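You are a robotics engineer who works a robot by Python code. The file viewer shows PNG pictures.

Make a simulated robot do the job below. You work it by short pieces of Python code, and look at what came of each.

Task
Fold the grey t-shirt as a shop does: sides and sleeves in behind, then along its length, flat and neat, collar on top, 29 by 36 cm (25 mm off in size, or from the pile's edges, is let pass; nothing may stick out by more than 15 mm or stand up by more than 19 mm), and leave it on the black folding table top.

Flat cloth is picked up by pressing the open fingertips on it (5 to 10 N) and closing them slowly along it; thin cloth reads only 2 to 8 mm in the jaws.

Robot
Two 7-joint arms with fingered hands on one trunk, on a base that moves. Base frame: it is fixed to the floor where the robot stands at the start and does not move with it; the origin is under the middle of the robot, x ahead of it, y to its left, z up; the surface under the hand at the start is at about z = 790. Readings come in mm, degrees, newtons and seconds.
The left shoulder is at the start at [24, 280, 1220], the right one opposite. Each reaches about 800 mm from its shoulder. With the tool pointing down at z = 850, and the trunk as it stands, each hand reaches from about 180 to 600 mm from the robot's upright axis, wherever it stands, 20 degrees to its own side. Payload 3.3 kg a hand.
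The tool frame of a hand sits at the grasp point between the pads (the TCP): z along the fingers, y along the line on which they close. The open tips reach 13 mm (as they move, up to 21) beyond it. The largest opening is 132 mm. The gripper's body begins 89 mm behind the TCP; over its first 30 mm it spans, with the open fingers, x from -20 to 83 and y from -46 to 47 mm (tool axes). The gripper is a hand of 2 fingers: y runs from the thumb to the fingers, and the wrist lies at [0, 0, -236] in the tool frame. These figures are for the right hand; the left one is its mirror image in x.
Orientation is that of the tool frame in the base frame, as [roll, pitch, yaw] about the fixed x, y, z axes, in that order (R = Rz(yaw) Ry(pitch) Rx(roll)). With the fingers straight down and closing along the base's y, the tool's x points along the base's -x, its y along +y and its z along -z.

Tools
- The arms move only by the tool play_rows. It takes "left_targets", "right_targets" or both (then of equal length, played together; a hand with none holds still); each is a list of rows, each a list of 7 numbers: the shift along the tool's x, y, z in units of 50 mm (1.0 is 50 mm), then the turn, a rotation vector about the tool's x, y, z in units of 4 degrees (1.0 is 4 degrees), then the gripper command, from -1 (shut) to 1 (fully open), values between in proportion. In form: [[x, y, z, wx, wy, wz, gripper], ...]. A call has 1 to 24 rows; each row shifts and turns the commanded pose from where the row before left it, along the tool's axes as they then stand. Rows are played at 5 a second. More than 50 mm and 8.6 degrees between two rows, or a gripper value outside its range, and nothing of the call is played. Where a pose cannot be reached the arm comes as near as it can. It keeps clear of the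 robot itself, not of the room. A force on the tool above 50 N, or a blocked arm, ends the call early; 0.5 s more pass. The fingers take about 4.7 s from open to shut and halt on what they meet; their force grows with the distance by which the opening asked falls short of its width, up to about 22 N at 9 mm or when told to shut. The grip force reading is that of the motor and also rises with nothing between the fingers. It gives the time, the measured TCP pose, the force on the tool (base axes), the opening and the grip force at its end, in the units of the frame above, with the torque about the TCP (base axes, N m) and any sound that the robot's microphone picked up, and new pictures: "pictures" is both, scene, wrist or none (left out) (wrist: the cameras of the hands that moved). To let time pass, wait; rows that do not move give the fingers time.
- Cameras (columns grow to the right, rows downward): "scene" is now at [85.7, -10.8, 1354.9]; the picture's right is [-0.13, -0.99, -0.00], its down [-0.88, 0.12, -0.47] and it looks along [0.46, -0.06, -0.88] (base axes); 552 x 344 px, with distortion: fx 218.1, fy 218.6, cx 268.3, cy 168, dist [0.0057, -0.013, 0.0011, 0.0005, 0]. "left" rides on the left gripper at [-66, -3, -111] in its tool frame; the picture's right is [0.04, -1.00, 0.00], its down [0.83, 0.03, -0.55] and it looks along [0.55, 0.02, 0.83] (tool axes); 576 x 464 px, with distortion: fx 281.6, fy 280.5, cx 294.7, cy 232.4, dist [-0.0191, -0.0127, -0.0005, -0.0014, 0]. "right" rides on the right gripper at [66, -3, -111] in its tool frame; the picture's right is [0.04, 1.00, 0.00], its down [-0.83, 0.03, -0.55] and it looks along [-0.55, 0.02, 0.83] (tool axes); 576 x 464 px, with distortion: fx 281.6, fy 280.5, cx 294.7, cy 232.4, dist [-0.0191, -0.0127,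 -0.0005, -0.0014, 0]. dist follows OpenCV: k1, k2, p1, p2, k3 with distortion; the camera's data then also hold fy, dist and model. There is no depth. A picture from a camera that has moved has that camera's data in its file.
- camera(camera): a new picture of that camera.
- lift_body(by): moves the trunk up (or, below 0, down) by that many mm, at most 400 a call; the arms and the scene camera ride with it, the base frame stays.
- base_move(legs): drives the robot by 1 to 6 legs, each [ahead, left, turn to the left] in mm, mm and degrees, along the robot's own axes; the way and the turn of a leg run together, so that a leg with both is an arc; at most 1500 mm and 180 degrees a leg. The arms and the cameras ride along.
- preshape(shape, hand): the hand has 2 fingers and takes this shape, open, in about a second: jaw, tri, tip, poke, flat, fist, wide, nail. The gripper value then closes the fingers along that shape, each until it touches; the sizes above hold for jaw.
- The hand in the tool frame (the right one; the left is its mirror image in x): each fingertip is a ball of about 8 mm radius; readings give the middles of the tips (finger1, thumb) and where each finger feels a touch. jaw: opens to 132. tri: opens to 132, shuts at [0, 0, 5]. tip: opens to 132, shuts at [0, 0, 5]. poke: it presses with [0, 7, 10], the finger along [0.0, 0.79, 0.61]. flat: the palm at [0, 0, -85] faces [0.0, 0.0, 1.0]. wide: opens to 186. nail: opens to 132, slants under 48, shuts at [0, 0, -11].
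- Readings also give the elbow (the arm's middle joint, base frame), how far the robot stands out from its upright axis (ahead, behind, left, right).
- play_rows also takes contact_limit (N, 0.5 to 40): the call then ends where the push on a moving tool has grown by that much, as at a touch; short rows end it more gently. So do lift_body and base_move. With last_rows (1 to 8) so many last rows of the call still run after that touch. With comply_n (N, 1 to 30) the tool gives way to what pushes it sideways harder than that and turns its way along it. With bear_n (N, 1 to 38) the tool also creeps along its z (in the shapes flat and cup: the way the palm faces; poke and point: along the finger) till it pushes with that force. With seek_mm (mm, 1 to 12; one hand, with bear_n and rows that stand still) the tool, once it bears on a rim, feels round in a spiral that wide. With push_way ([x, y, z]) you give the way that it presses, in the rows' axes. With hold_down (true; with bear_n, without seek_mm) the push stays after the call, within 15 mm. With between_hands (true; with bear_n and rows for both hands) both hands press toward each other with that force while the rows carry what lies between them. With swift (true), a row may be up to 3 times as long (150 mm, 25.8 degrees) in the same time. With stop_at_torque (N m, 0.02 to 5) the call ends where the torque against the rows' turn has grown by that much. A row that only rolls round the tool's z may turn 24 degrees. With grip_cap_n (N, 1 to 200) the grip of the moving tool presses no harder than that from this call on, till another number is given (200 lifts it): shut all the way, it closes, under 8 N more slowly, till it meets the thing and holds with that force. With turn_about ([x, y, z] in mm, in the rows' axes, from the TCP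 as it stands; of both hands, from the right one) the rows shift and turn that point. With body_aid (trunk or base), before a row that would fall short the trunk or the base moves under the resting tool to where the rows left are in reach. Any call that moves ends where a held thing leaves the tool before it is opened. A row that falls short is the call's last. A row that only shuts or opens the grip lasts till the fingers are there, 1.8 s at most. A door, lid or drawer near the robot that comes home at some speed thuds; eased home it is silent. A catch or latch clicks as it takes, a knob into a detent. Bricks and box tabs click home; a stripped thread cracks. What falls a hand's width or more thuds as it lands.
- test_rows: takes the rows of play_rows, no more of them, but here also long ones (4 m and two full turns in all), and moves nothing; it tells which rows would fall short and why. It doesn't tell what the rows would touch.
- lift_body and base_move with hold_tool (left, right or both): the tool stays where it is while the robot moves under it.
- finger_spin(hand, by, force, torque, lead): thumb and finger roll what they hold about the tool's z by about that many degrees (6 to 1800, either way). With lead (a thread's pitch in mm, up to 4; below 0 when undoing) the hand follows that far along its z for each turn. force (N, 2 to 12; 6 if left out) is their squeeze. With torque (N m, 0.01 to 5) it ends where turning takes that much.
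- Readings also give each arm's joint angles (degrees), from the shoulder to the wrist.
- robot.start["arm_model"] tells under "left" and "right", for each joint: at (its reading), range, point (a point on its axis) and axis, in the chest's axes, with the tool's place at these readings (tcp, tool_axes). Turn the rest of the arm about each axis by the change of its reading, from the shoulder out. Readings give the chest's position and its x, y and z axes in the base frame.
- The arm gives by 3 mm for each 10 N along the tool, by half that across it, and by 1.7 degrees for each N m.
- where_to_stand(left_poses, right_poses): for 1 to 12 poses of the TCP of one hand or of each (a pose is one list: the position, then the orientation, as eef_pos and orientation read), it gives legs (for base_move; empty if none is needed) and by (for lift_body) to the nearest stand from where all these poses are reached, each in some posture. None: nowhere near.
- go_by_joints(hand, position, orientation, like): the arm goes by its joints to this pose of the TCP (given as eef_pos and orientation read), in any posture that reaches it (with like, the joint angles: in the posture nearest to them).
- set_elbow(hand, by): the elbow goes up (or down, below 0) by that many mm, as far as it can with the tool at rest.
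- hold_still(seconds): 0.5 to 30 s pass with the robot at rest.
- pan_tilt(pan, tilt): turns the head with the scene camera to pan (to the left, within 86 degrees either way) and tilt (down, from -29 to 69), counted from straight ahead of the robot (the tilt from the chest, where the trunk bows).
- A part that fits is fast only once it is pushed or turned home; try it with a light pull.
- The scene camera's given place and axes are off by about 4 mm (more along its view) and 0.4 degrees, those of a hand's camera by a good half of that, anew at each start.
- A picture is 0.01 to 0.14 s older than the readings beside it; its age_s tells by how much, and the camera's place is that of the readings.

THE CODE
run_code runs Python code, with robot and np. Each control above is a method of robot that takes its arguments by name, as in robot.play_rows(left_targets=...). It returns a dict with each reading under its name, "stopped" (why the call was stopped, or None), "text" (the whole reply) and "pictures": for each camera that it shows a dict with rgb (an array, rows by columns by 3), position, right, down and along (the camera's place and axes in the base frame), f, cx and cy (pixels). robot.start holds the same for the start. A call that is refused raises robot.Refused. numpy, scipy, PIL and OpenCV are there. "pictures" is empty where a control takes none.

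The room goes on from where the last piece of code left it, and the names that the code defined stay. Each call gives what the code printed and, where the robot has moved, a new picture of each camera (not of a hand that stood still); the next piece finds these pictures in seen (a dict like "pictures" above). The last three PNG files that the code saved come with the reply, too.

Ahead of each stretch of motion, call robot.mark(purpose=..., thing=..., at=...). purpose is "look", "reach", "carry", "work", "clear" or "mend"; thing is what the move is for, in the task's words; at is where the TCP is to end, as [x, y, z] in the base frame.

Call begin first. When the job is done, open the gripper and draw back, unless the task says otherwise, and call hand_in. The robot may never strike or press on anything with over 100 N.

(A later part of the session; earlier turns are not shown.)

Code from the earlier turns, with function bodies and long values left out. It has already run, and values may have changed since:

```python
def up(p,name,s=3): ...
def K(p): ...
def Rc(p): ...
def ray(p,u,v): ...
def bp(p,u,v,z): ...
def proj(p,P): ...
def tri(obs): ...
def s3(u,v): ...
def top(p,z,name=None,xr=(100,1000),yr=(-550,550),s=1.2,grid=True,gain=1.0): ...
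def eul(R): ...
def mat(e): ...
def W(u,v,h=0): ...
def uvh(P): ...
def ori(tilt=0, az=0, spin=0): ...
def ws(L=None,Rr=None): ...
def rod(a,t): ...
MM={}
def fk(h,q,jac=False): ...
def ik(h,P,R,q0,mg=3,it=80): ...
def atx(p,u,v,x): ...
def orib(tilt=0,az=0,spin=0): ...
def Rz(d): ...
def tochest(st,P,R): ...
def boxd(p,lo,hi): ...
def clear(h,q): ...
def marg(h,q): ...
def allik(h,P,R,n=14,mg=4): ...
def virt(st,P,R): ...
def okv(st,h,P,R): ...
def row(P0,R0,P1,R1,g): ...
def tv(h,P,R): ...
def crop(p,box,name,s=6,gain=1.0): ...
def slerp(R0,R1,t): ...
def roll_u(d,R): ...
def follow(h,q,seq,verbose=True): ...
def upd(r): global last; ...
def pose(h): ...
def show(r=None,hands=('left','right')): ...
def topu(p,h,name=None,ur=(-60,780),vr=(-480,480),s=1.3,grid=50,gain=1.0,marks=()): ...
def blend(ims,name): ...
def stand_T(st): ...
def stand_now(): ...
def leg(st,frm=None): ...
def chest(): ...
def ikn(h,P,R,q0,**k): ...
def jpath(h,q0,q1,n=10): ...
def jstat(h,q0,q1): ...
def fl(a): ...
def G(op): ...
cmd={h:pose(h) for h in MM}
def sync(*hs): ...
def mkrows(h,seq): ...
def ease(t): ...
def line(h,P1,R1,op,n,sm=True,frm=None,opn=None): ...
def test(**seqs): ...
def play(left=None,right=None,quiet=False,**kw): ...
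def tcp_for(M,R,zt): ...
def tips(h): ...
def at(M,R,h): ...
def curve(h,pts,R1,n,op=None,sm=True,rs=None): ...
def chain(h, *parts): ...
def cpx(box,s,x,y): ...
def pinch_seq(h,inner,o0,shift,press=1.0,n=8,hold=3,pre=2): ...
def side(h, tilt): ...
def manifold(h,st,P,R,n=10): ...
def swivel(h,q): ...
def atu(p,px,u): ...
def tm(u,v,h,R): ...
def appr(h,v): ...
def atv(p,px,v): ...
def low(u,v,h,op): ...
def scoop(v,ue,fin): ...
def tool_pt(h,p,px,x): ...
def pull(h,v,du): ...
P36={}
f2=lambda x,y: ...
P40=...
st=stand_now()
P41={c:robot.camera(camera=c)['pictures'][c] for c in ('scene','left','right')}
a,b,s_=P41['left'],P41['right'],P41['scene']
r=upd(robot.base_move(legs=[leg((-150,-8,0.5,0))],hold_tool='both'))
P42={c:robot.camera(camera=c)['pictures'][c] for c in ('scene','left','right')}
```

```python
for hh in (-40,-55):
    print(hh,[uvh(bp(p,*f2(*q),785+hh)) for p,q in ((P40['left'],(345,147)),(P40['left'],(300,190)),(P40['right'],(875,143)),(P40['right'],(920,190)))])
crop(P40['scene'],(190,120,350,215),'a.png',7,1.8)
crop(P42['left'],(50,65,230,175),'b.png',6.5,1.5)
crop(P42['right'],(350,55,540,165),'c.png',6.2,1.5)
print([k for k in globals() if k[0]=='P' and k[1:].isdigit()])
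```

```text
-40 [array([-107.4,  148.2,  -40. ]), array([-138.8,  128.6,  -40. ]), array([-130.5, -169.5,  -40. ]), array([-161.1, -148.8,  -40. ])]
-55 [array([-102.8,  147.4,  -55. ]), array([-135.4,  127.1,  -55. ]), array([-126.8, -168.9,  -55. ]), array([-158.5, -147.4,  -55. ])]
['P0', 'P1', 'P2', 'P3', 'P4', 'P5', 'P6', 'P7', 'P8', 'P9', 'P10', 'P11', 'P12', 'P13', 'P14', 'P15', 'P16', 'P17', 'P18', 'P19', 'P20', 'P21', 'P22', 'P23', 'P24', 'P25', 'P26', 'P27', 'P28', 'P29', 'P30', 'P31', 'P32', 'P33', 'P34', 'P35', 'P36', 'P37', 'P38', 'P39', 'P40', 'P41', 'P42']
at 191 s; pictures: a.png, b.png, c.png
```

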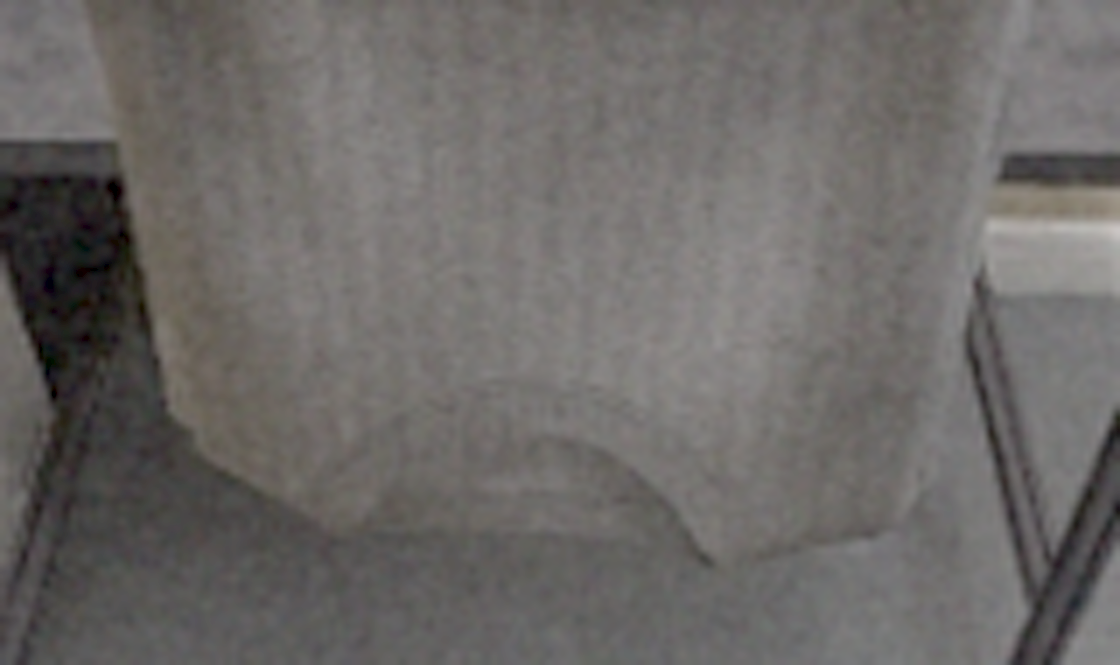

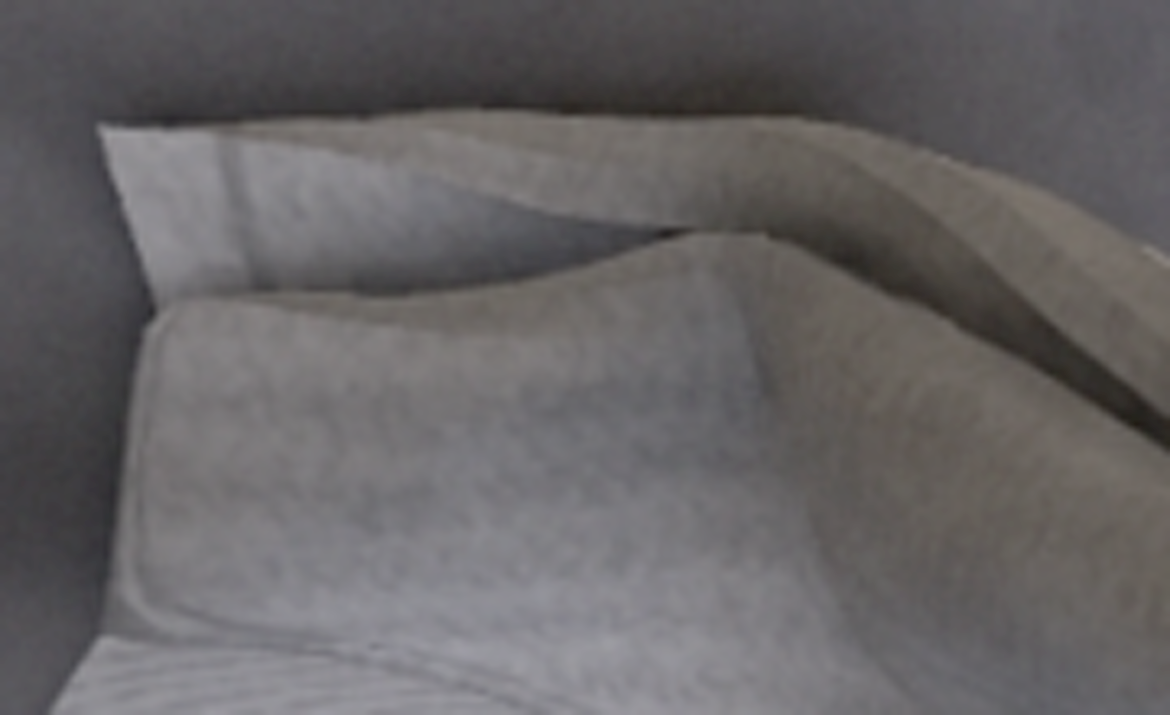

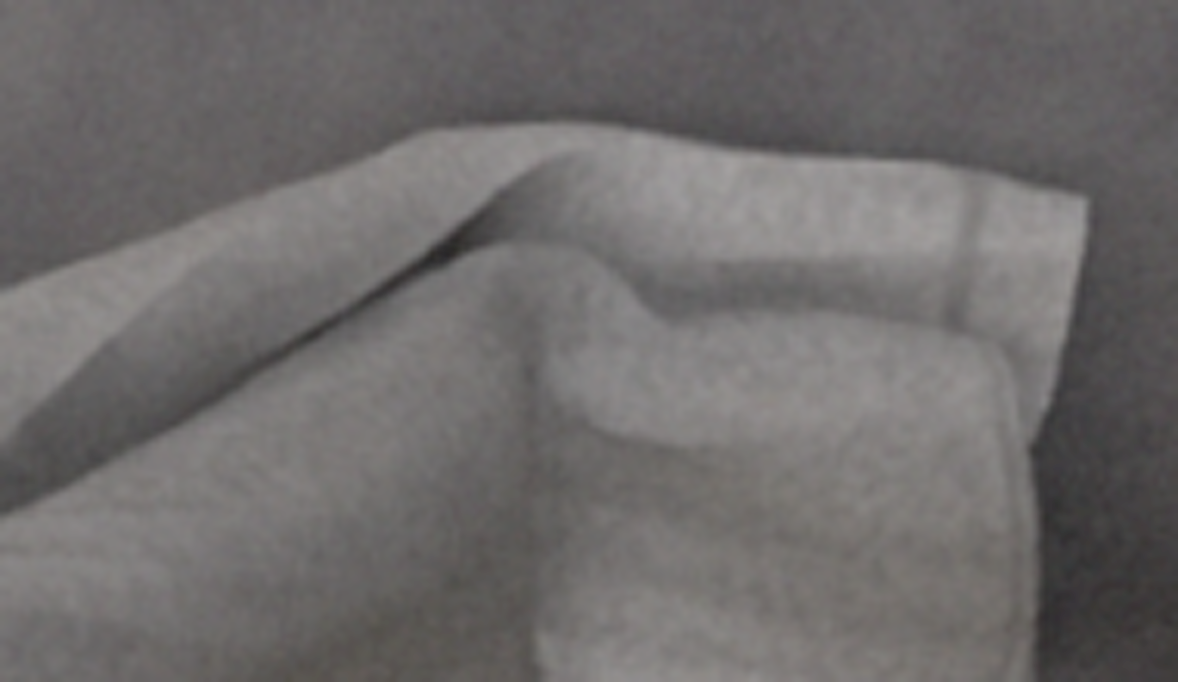

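```python
print('hem before',[uvh(bp(P36['scene'],*cpx((205,70),8,*q),785+28)) for q in ((253,148),(780,153))])
VG={'left':101.5,'right':-116.}
for t in (12,16,20):
    sq={h:curve(h,[W(207,VG[h],210),W(268,VG[h],162),W(322,VG[h],110),W(364,VG[h],62)],side(h,t),20,op=0) for h in MM}
    print(t); rr=test(**sq)
```

```text
hem before [array([283.8, 124.9,  28. ]), array([ 280.9, -135.4,   28. ])]
12
every row is in reach
left fingertips at the last pose, as now bent (base frame): [[569.0, 44.0, 842.0], [588.0, 40.0, 846.0]]
right fingertips at the last pose, as now bent (base frame): [[527.0, -169.0, 842.0], [547.0, -173.0, 847.0]]
16
every row is in reach
left fingertips at the last pose, as now bent (base frame): [[569.0, 44.0, 841.0], [588.0, 40.0, 847.0]]
right fingertips at the last pose, as now bent (base frame): [[528.0, -170.0, 842.0], [548.0, -173.0, 847.0]]
20
every row is in reach
left fingertips at the last pose, as now bent (base frame): [[570.0, 44.0, 841.0], [588.0, 40.0, 848.0]]
right fingertips at the last pose, as now bent (base frame): [[528.0, -170.0, 841.0], [547.0, -173.0, 848.0]]
at 191 s; pictures: scene
```

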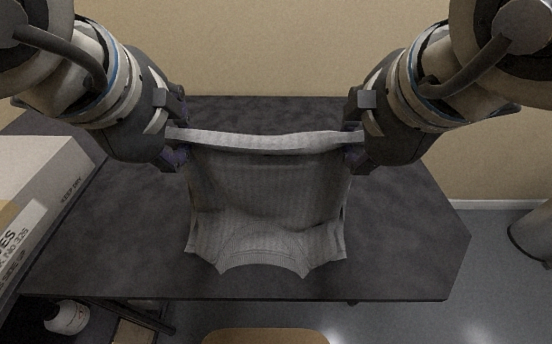

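```python
sq={h:curve(h,[W(207,VG[h],210),W(268,VG[h],162),W(322,VG[h],110),W(364,VG[h],62)],side(h,12),20,op=0) for h in MM}
robot.mark(purpose='carry',thing='grey t-shirt, lay down collar up',at=fl(sq['left'][-1][0]))
r=play(**sq,pictures='both'); P43=r['pictures']
up(P43['scene'],'a.png',2);up(P43['left'],'b.png',2);up(P43['right'],'c.png',2)
```

```text
t 196.0 stopped None base [-19.3, 45.4, -10.8] chest [2.6, 41.0, 1077.1]
  left [364.7 101.   62.1] ori [-167.9, -0.2, -101.1] F [-0.6, -0.4, 0.3] open 11.0 gf 22.1 tips [[0.4, 9.0, 2.5], [0.0, -11.3, 2.8]] q [112.2, -15.3, -141.7, 35.5, -56.8, 44.9, -28.3]
  right [ 365.5 -116.2   62.6] ori [-167.6, 0.2, -100.9] F [0.0, -0.1, 0.0] open 11.5 gf 21.7 tips [[0.5, 10.2, 4.2], [0.6, -9.9, 2.3]] q [112.8, -14.3, -140.7, 37.3, -56.9, 43.4, -27.4]
at 196 s; pictures: scene, right, left, a.png, b.png, c.png
```

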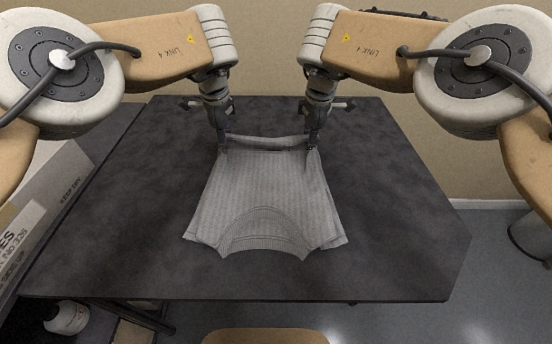

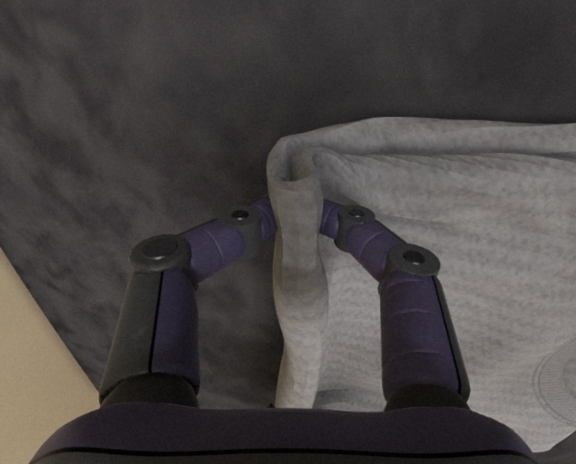

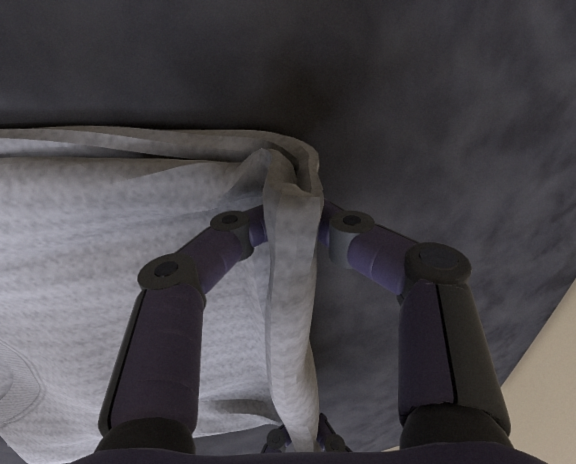

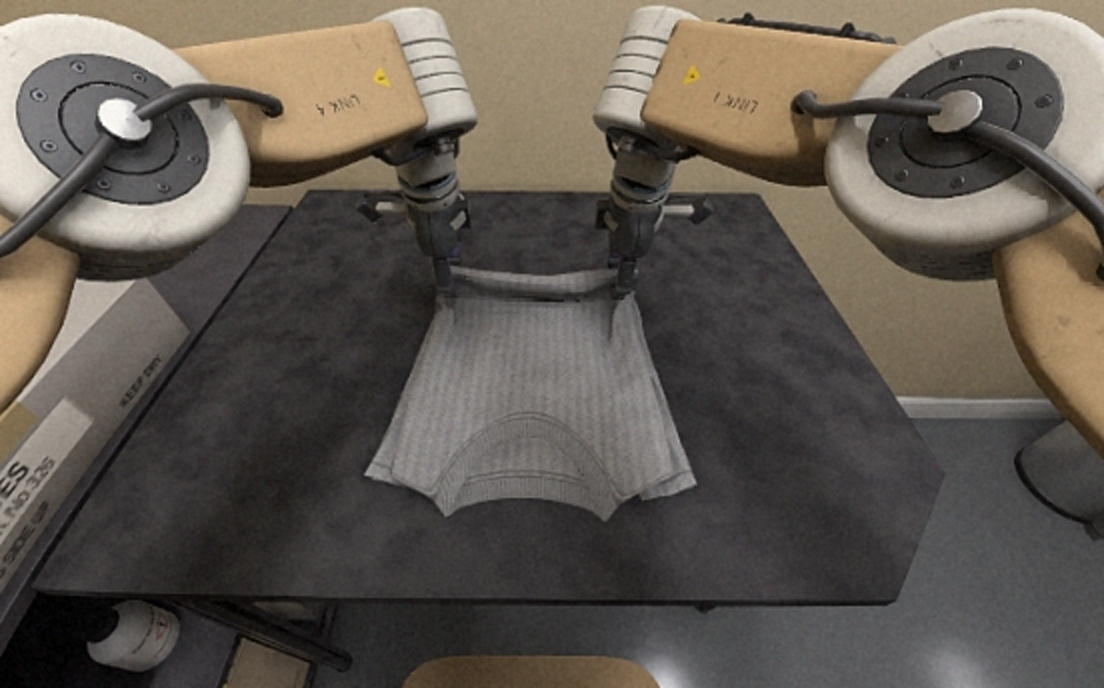

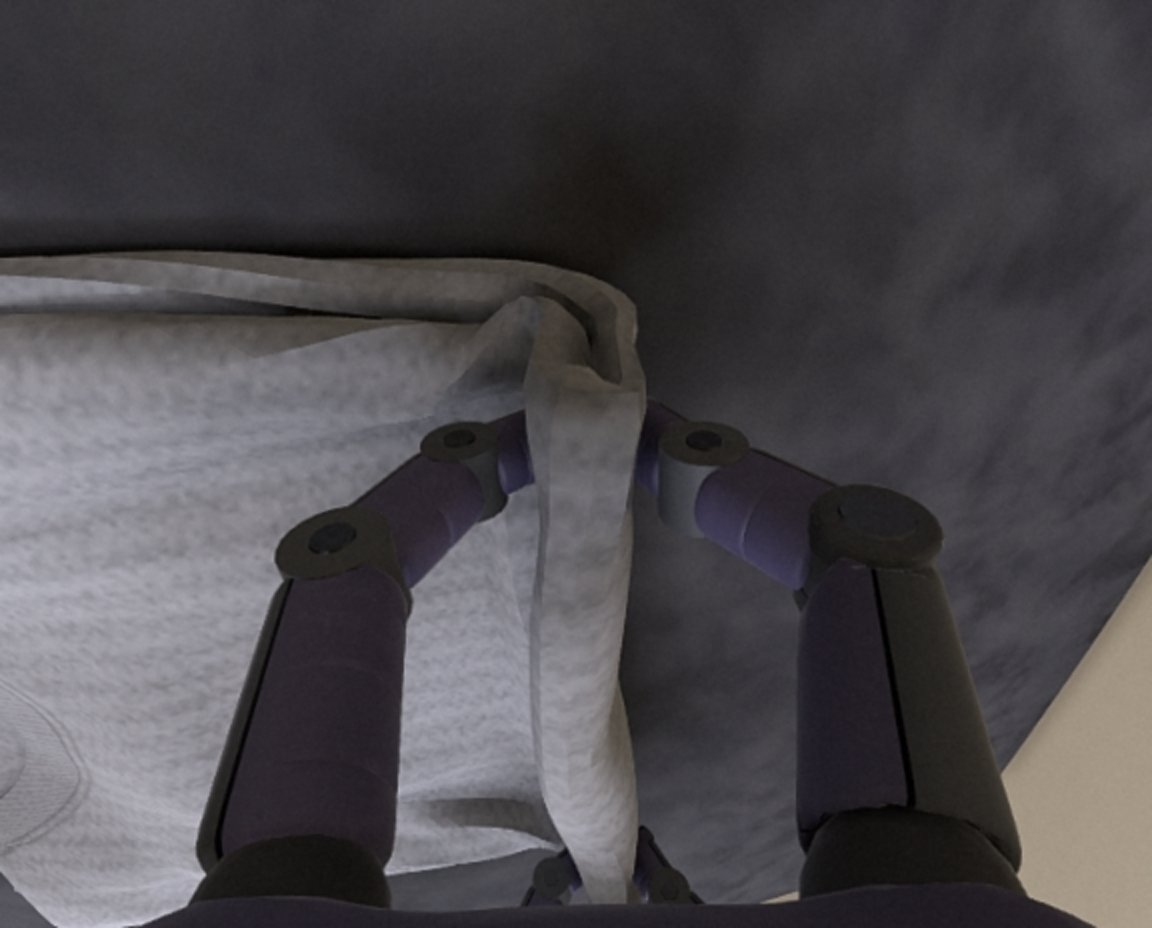

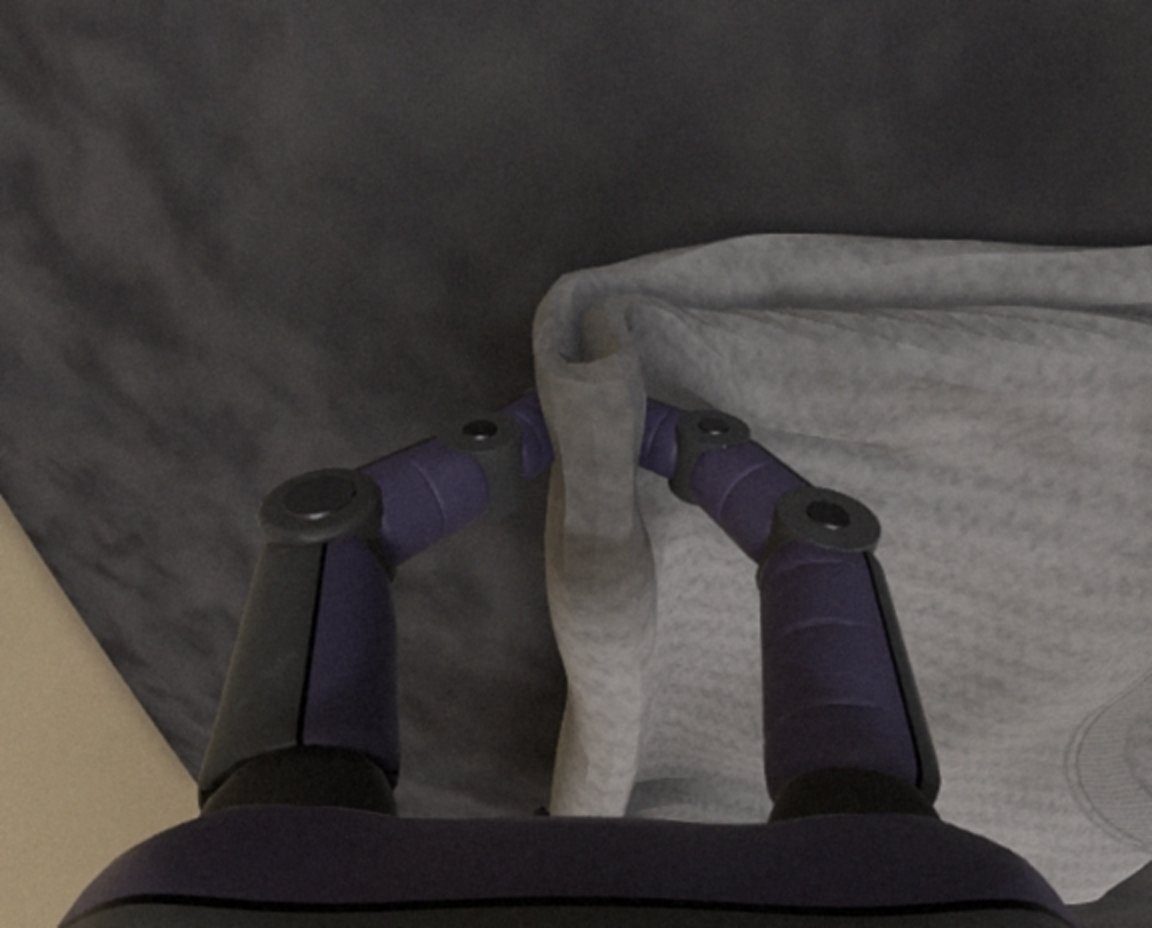

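```python
sq={h:chain(h,(W(366,VG[h],58),side(h,13),14,2),(W(408,VG[h],66),side(h,24),66,9),(W(412,VG[h],95),side(h,27),70,3),(W(385,VG[h],150),side(h,25),70,5,True)) for h in MM}
rr=test(**sq)
if 'every row' in rr['text']:
    robot.mark(purpose='clear',thing='grey t-shirt',at=fl(sq['left'][-1][0]))
    r=play(**sq,pictures='both'); P44=r['pictures']
    crop(P44['scene'],(160,110,380,290),'a.png',5,1.3);up(P44['left'],'b.png',2);up(P44['right'],'c.png',2)
```

```text
every row is in reach
left fingertips at the last pose, as now bent (base frame): [[591.0, 40.0, 928.0], [609.0, 36.0, 936.0]]
right fingertips at the last pose, as now bent (base frame): [[549.0, -173.0, 927.0], [566.0, -177.0, 937.0]]
t 203.3 stopped None base [-19.3, 45.4, -10.8] chest [2.6, 41.0, 1076.5]
  left [384.5 101.5 149.6] ori [-154.7, 0.1, -101.1] F [-0.5, -0.3, 0.0] open 69.4 gf 0.0 tips [[0.2, 43.2, 5.4], [0.3, -42.7, 5.4]] q [121.8, -6.7, -121.2, 48.5, -66.7, 21.9, -31.4]
  right [ 385.1 -116.2  150.1] ori [-154.8, -0.1, -100.7] F [0.2, -0.5, -0.1] open 69.6 gf 0.0 tips [[-0.2, 42.8, 4.9], [-0.1, -43.0, 5.5]] q [122.7, -6.6, -123.2, 49.8, -65.2, 23.3, -29.3]
at 203 s; pictures: scene, right, left, a.png, b.png, c.png
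```

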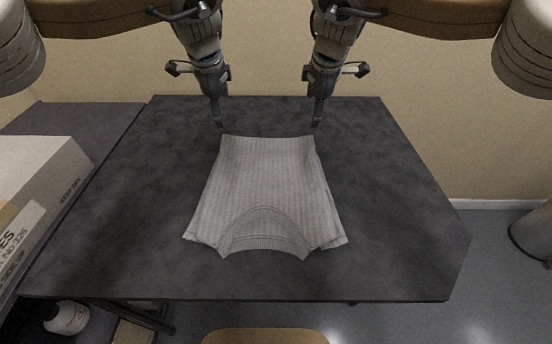

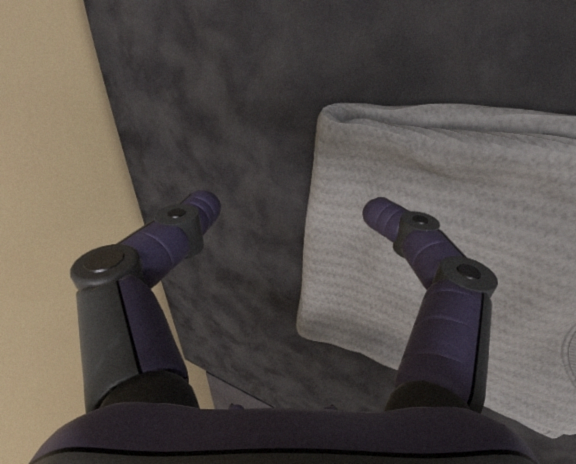

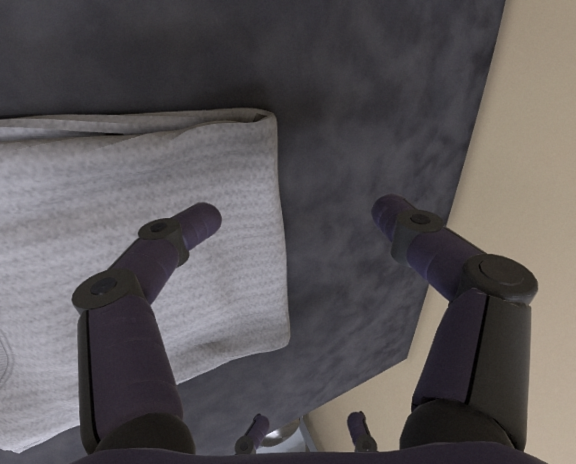

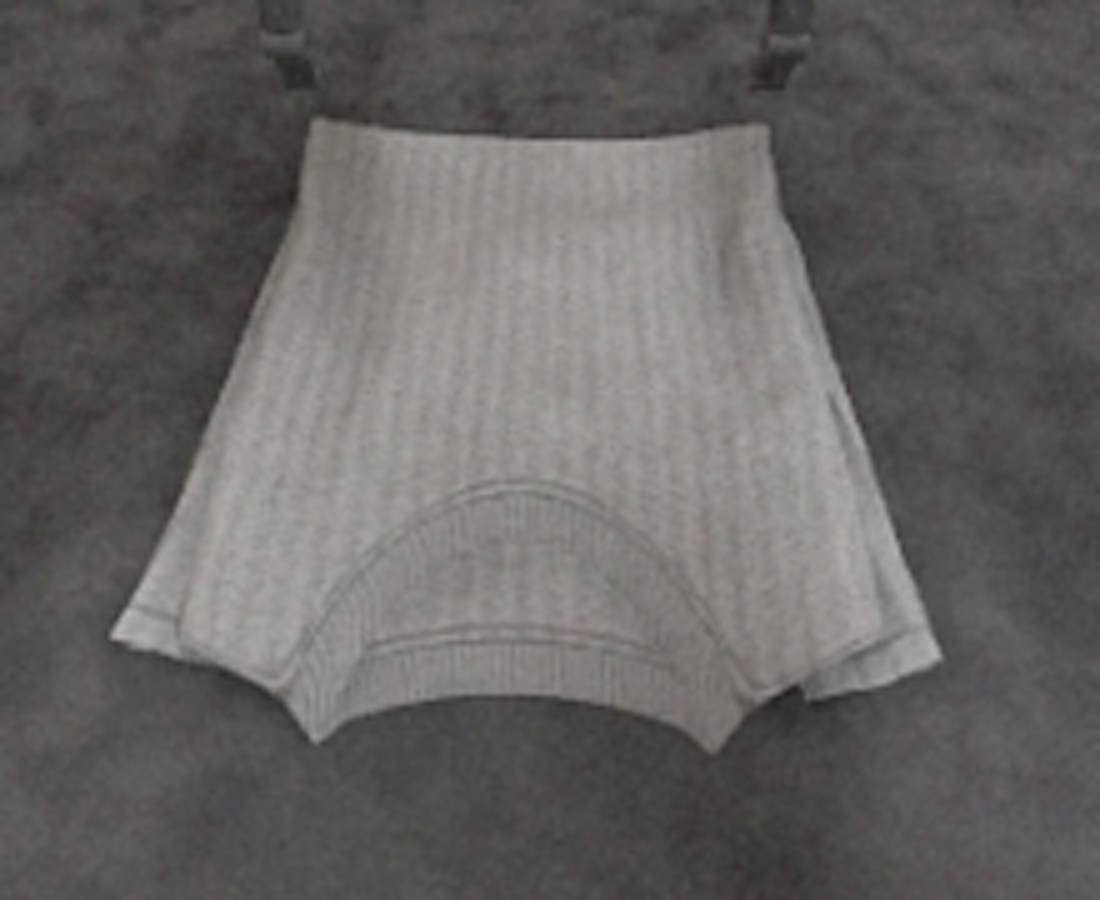

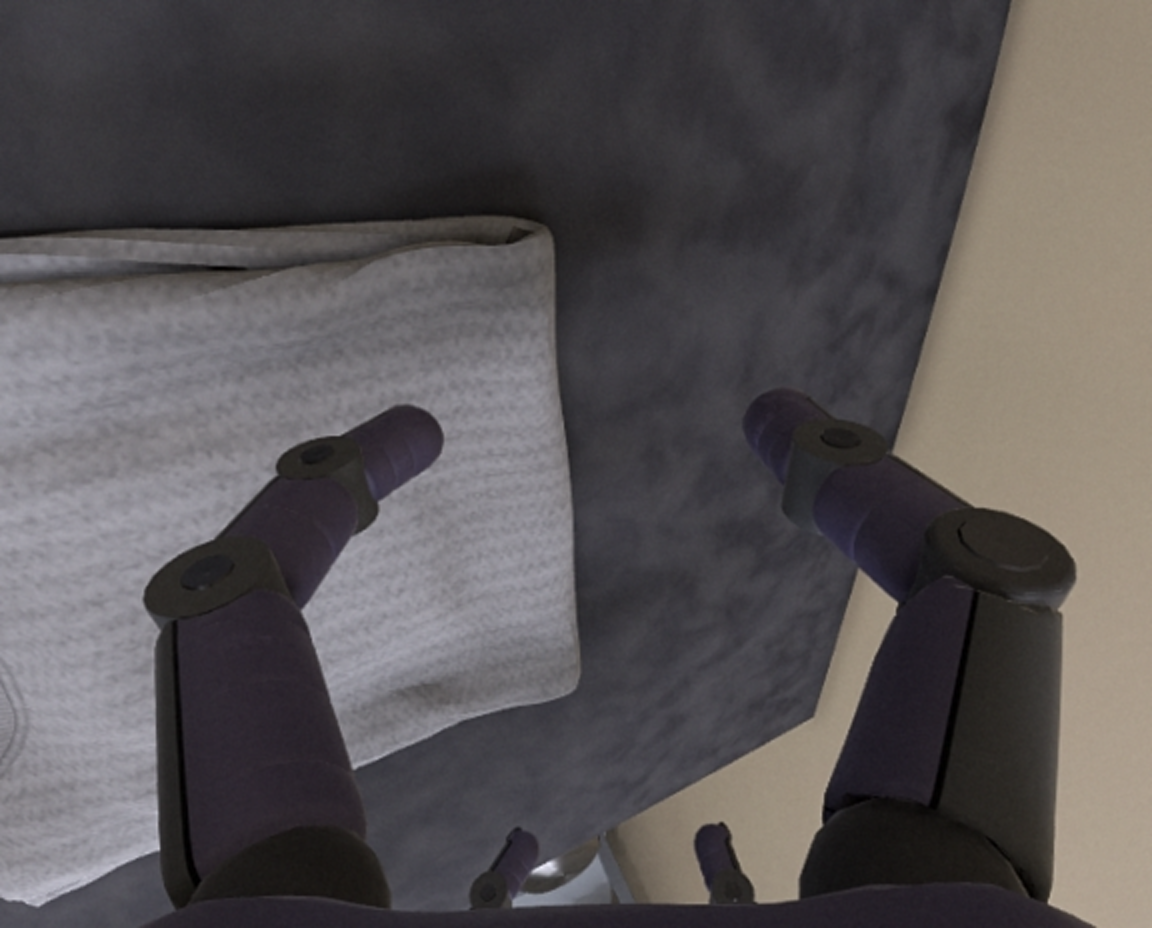

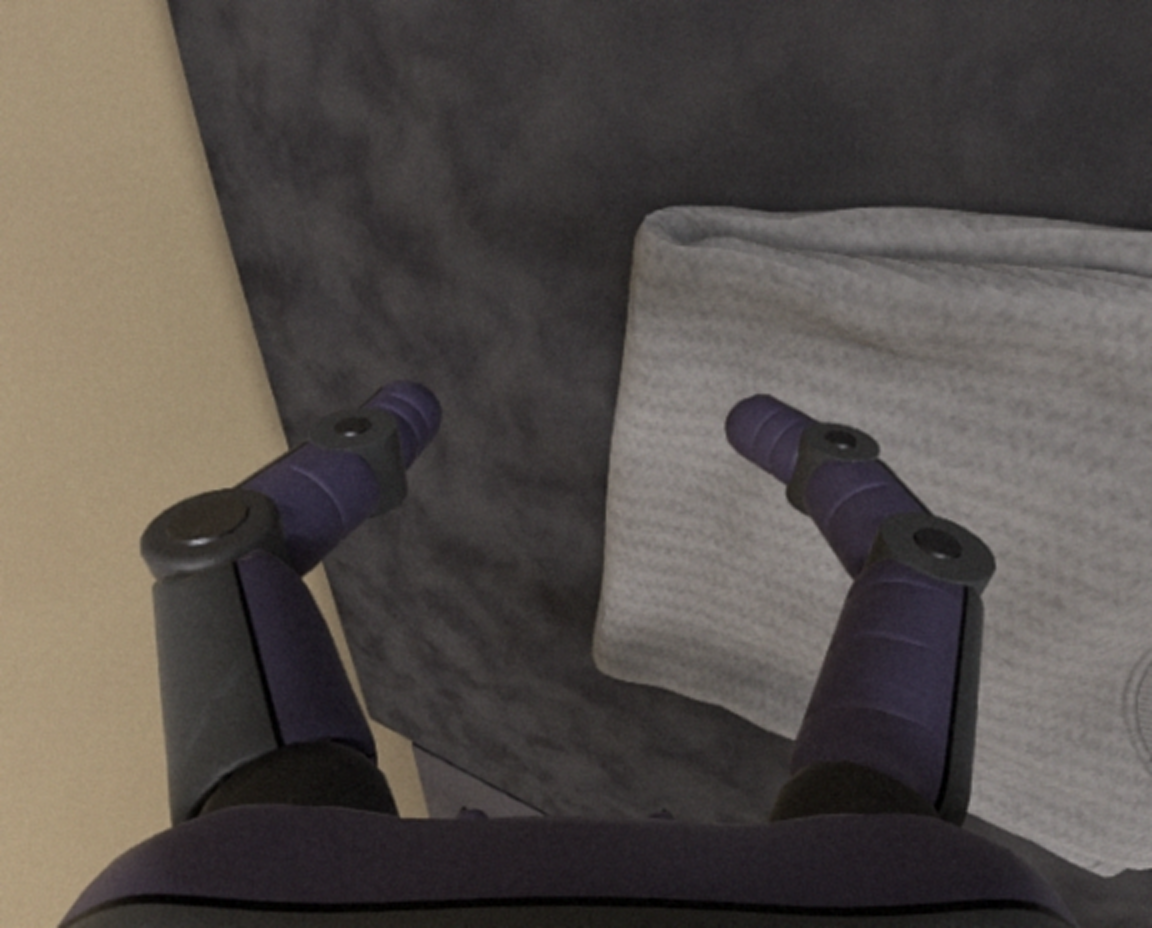

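```python
a,b,s_=P44['left'],P44['right'],P44['scene']
bx=(160,110)
sp={'foldL':(313,120),'foldR':(768,125),'hemL':(108,636),'hemR':(944,660),'shL':(183,650),'shR':(883,632),'neckL':(317,745),'neckR':(714,755),'flapR':(807,703),'backneck':(520,696)}
for k,q in sp.items(): print(k,[uvh(bp(s_,*cpx(bx,5,*q),785+hh)) for hh in (10,25,40)])
print('edge',[uvh(bp(s_,*q,790)) for q in ((60,296),(250,298),(440,299))])
for nm,o in (('foldL',[(a,*f2(551,233)),(b,*f2(597,662))]),('foldR',[(a,*f2(578,688)),(b,*f2(642,222))])):
    X,e=tri(o);print(nm,uvh(X),e)
topu(s_,18,'a.png',ur=(-20,460),vr=(-220,220),s=2.2,grid=50,gain=1.4)
topu(a,25,'b.png',ur=(-20,460),vr=(-220,220),s=2.2,grid=50,gain=1.2)
topu(b,25,'c.png',ur=(-20,460),vr=(-220,220),s=2.2,grid=50,gain=1.4)
```

```text
foldL [array([451.2, 140.9,  10. ]), array([432.2, 135.8,  25. ]), array([413.2, 130.7,  40. ])]
foldR [array([ 447.3, -148.3,   10. ]), array([ 428.4, -143.4,   25. ]), array([ 409.6, -138.6,   40. ])]
hemL [array([105.1, 176. ,  10. ]), array([ 98. , 169.7,  25. ]), array([ 90.9, 163.3,  40. ])]
hemR [array([  96.2, -173.5,   10. ]), array([  89.5, -167.8,   25. ]), array([  82.7, -162.1,   40. ])]
shL [array([ 99.1, 143. ,  10. ]), array([ 92.2, 137.8,  25. ]), array([ 85.3, 132.6,  40. ])]
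shR [array([ 108.4, -150.7,   10. ]), array([ 101.2, -145.8,   25. ]), array([  94. , -140.9,   40. ])]
neckL [array([60.4, 81.4, 10. ]), array([54.9, 78.3, 25. ]), array([49.4, 75.2, 40. ])]
neckR [array([ 57.3, -74.2,  10. ]), array([ 51.9, -72. ,  25. ]), array([ 46.5, -69.7,  40. ])]
flapR [array([  78. , -113.8,   10. ]), array([  71.8, -110.2,   25. ]), array([  65.7, -106.5,   40. ])]
backneck [array([80.3,  2. , 10. ]), array([74. ,  1.6, 25. ]), array([67.8,  1.3, 40. ])]
edge [array([ -7.2, 367.8,   5. ]), array([-6.1, 24.6,  5. ]), array([  -7.3, -312.9,    5. ])]
foldL [423.4 124.   34.2] [array([-0.9,  0.1]), array([-0.6, -0. ])]
foldR [ 414.6 -144.9   46.3] [array([ 0.3, -0. ]), array([0.6, 0. ])]
at 203 s; pictures: a.png, b.png, c.png
```

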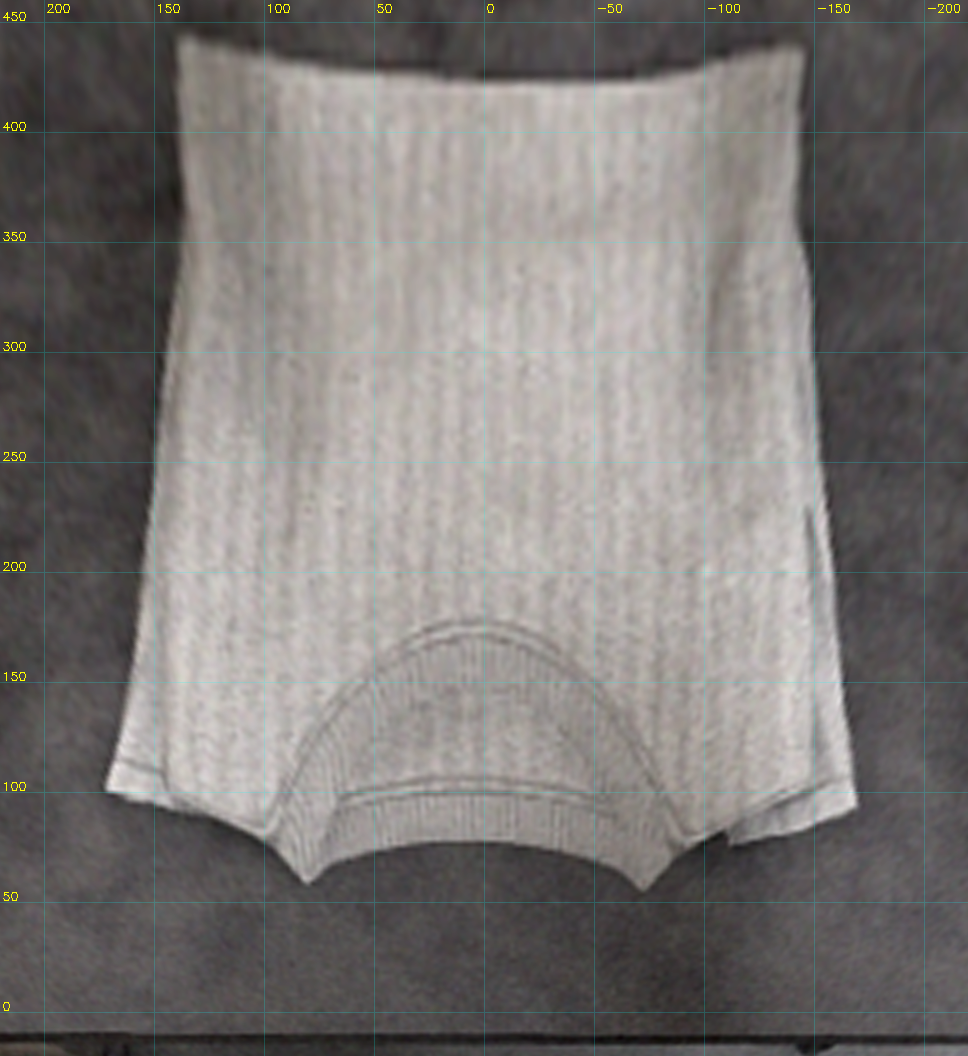

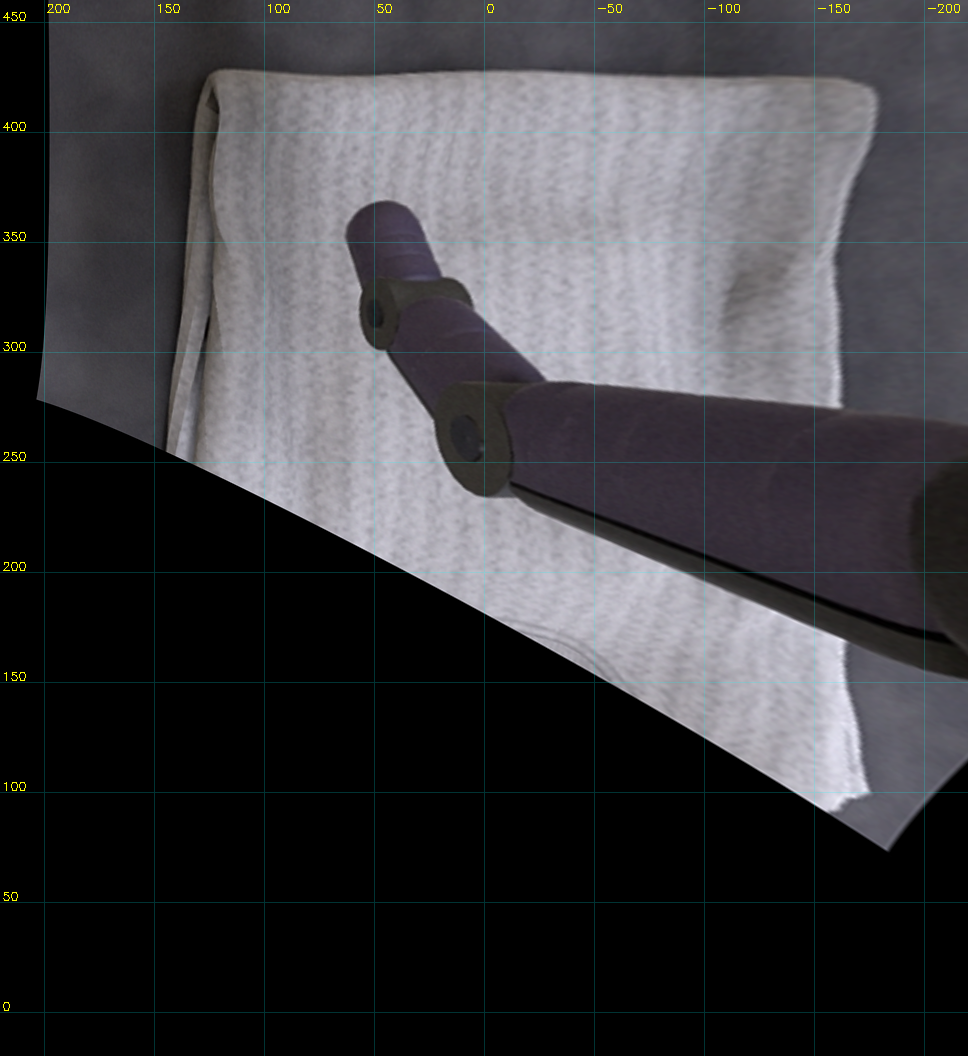

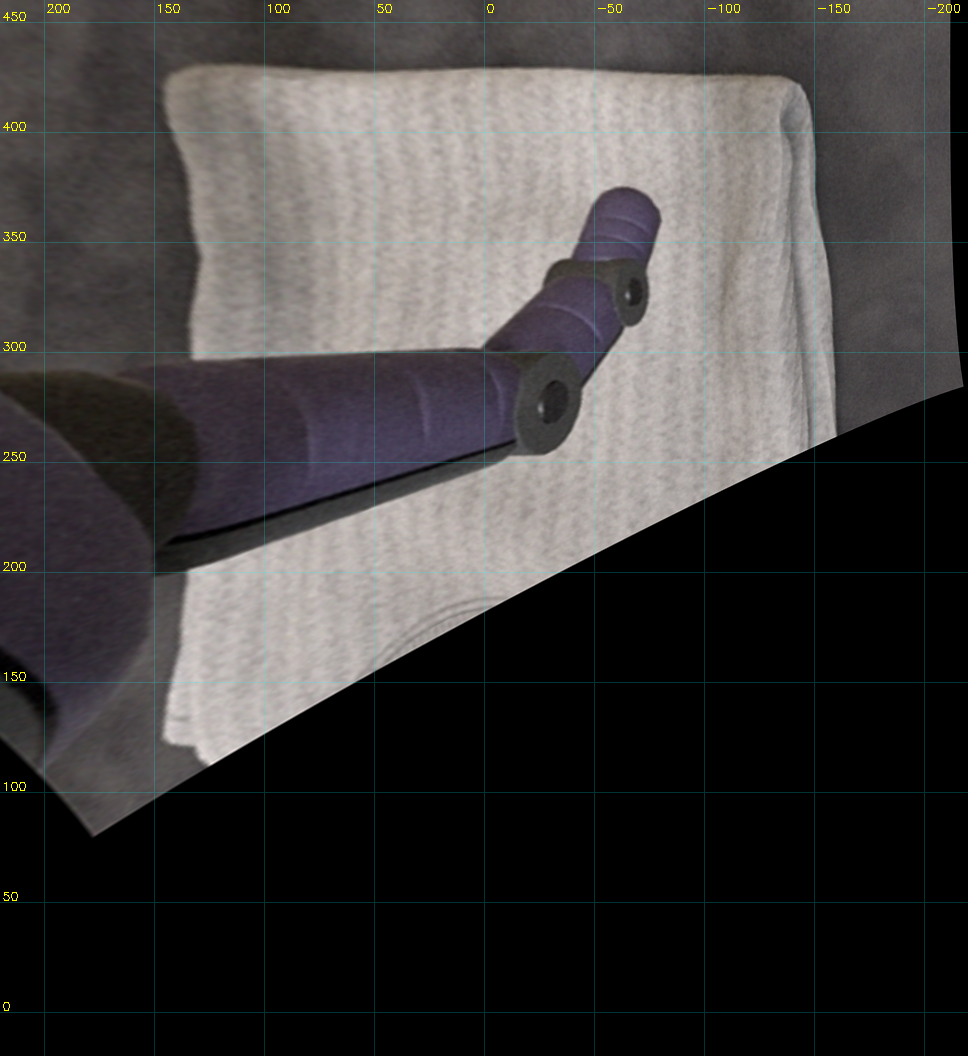

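```python
sq={'left':curve('left',[W(250,135,145),W(120,150,115)],side('left',8),14,op=70),'right':curve('right',[W(250,-145,145),W(115,-158,115)],side('right',8),14,op=70)}
rr=test(**sq)
if 'every row' in rr['text']:
    robot.mark(purpose='mend',thing='grey t-shirt, hem corners',at=fl(sq['left'][-1][0]))
    r=play(**sq,pictures='both'); P45=r['pictures']
    up(P45['scene'],'a.png',2);up(P45['left'],'b.png',2);up(P45['right'],'c.png',2)
```

```text
every row is in reach
left fingertips at the last pose, as now bent (base frame): [[305.0, 144.0, 888.0], [389.0, 128.0, 900.0]]
right fingertips at the last pose, as now bent (base frame): [[242.0, -158.0, 888.0], [326.0, -174.0, 900.0]]
t 207.3 stopped None base [-19.3, 45.4, -10.8] chest [1.2, 41.3, 1076.7]
  left [120.7 149.7 114.5] ori [-172.1, -0.1, -100.8] F [-0.2, -0.1, 0.1] open 69.6 gf 0.1 tips [[0.2, 43.2, 5.4], [0.2, -43.7, 4.5]] q [134.8, 20.2, -107.3, 124.9, -67.8, 21.8, 14.2]
  right [ 114.9 -158.4  114.3] ori [-171.9, 0.1, -100.8] F [0.2, -0.3, -0.2] open 69.6 gf 0.0 tips [[-0.2, 42.8, 4.9], [-0.1, -43.0, 5.5]] q [134.0, 19.3, -105.1, 126.1, -68.8, 21.6, 16.9]
at 207 s; pictures: scene, right, left, a.png, b.png, c.png
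```

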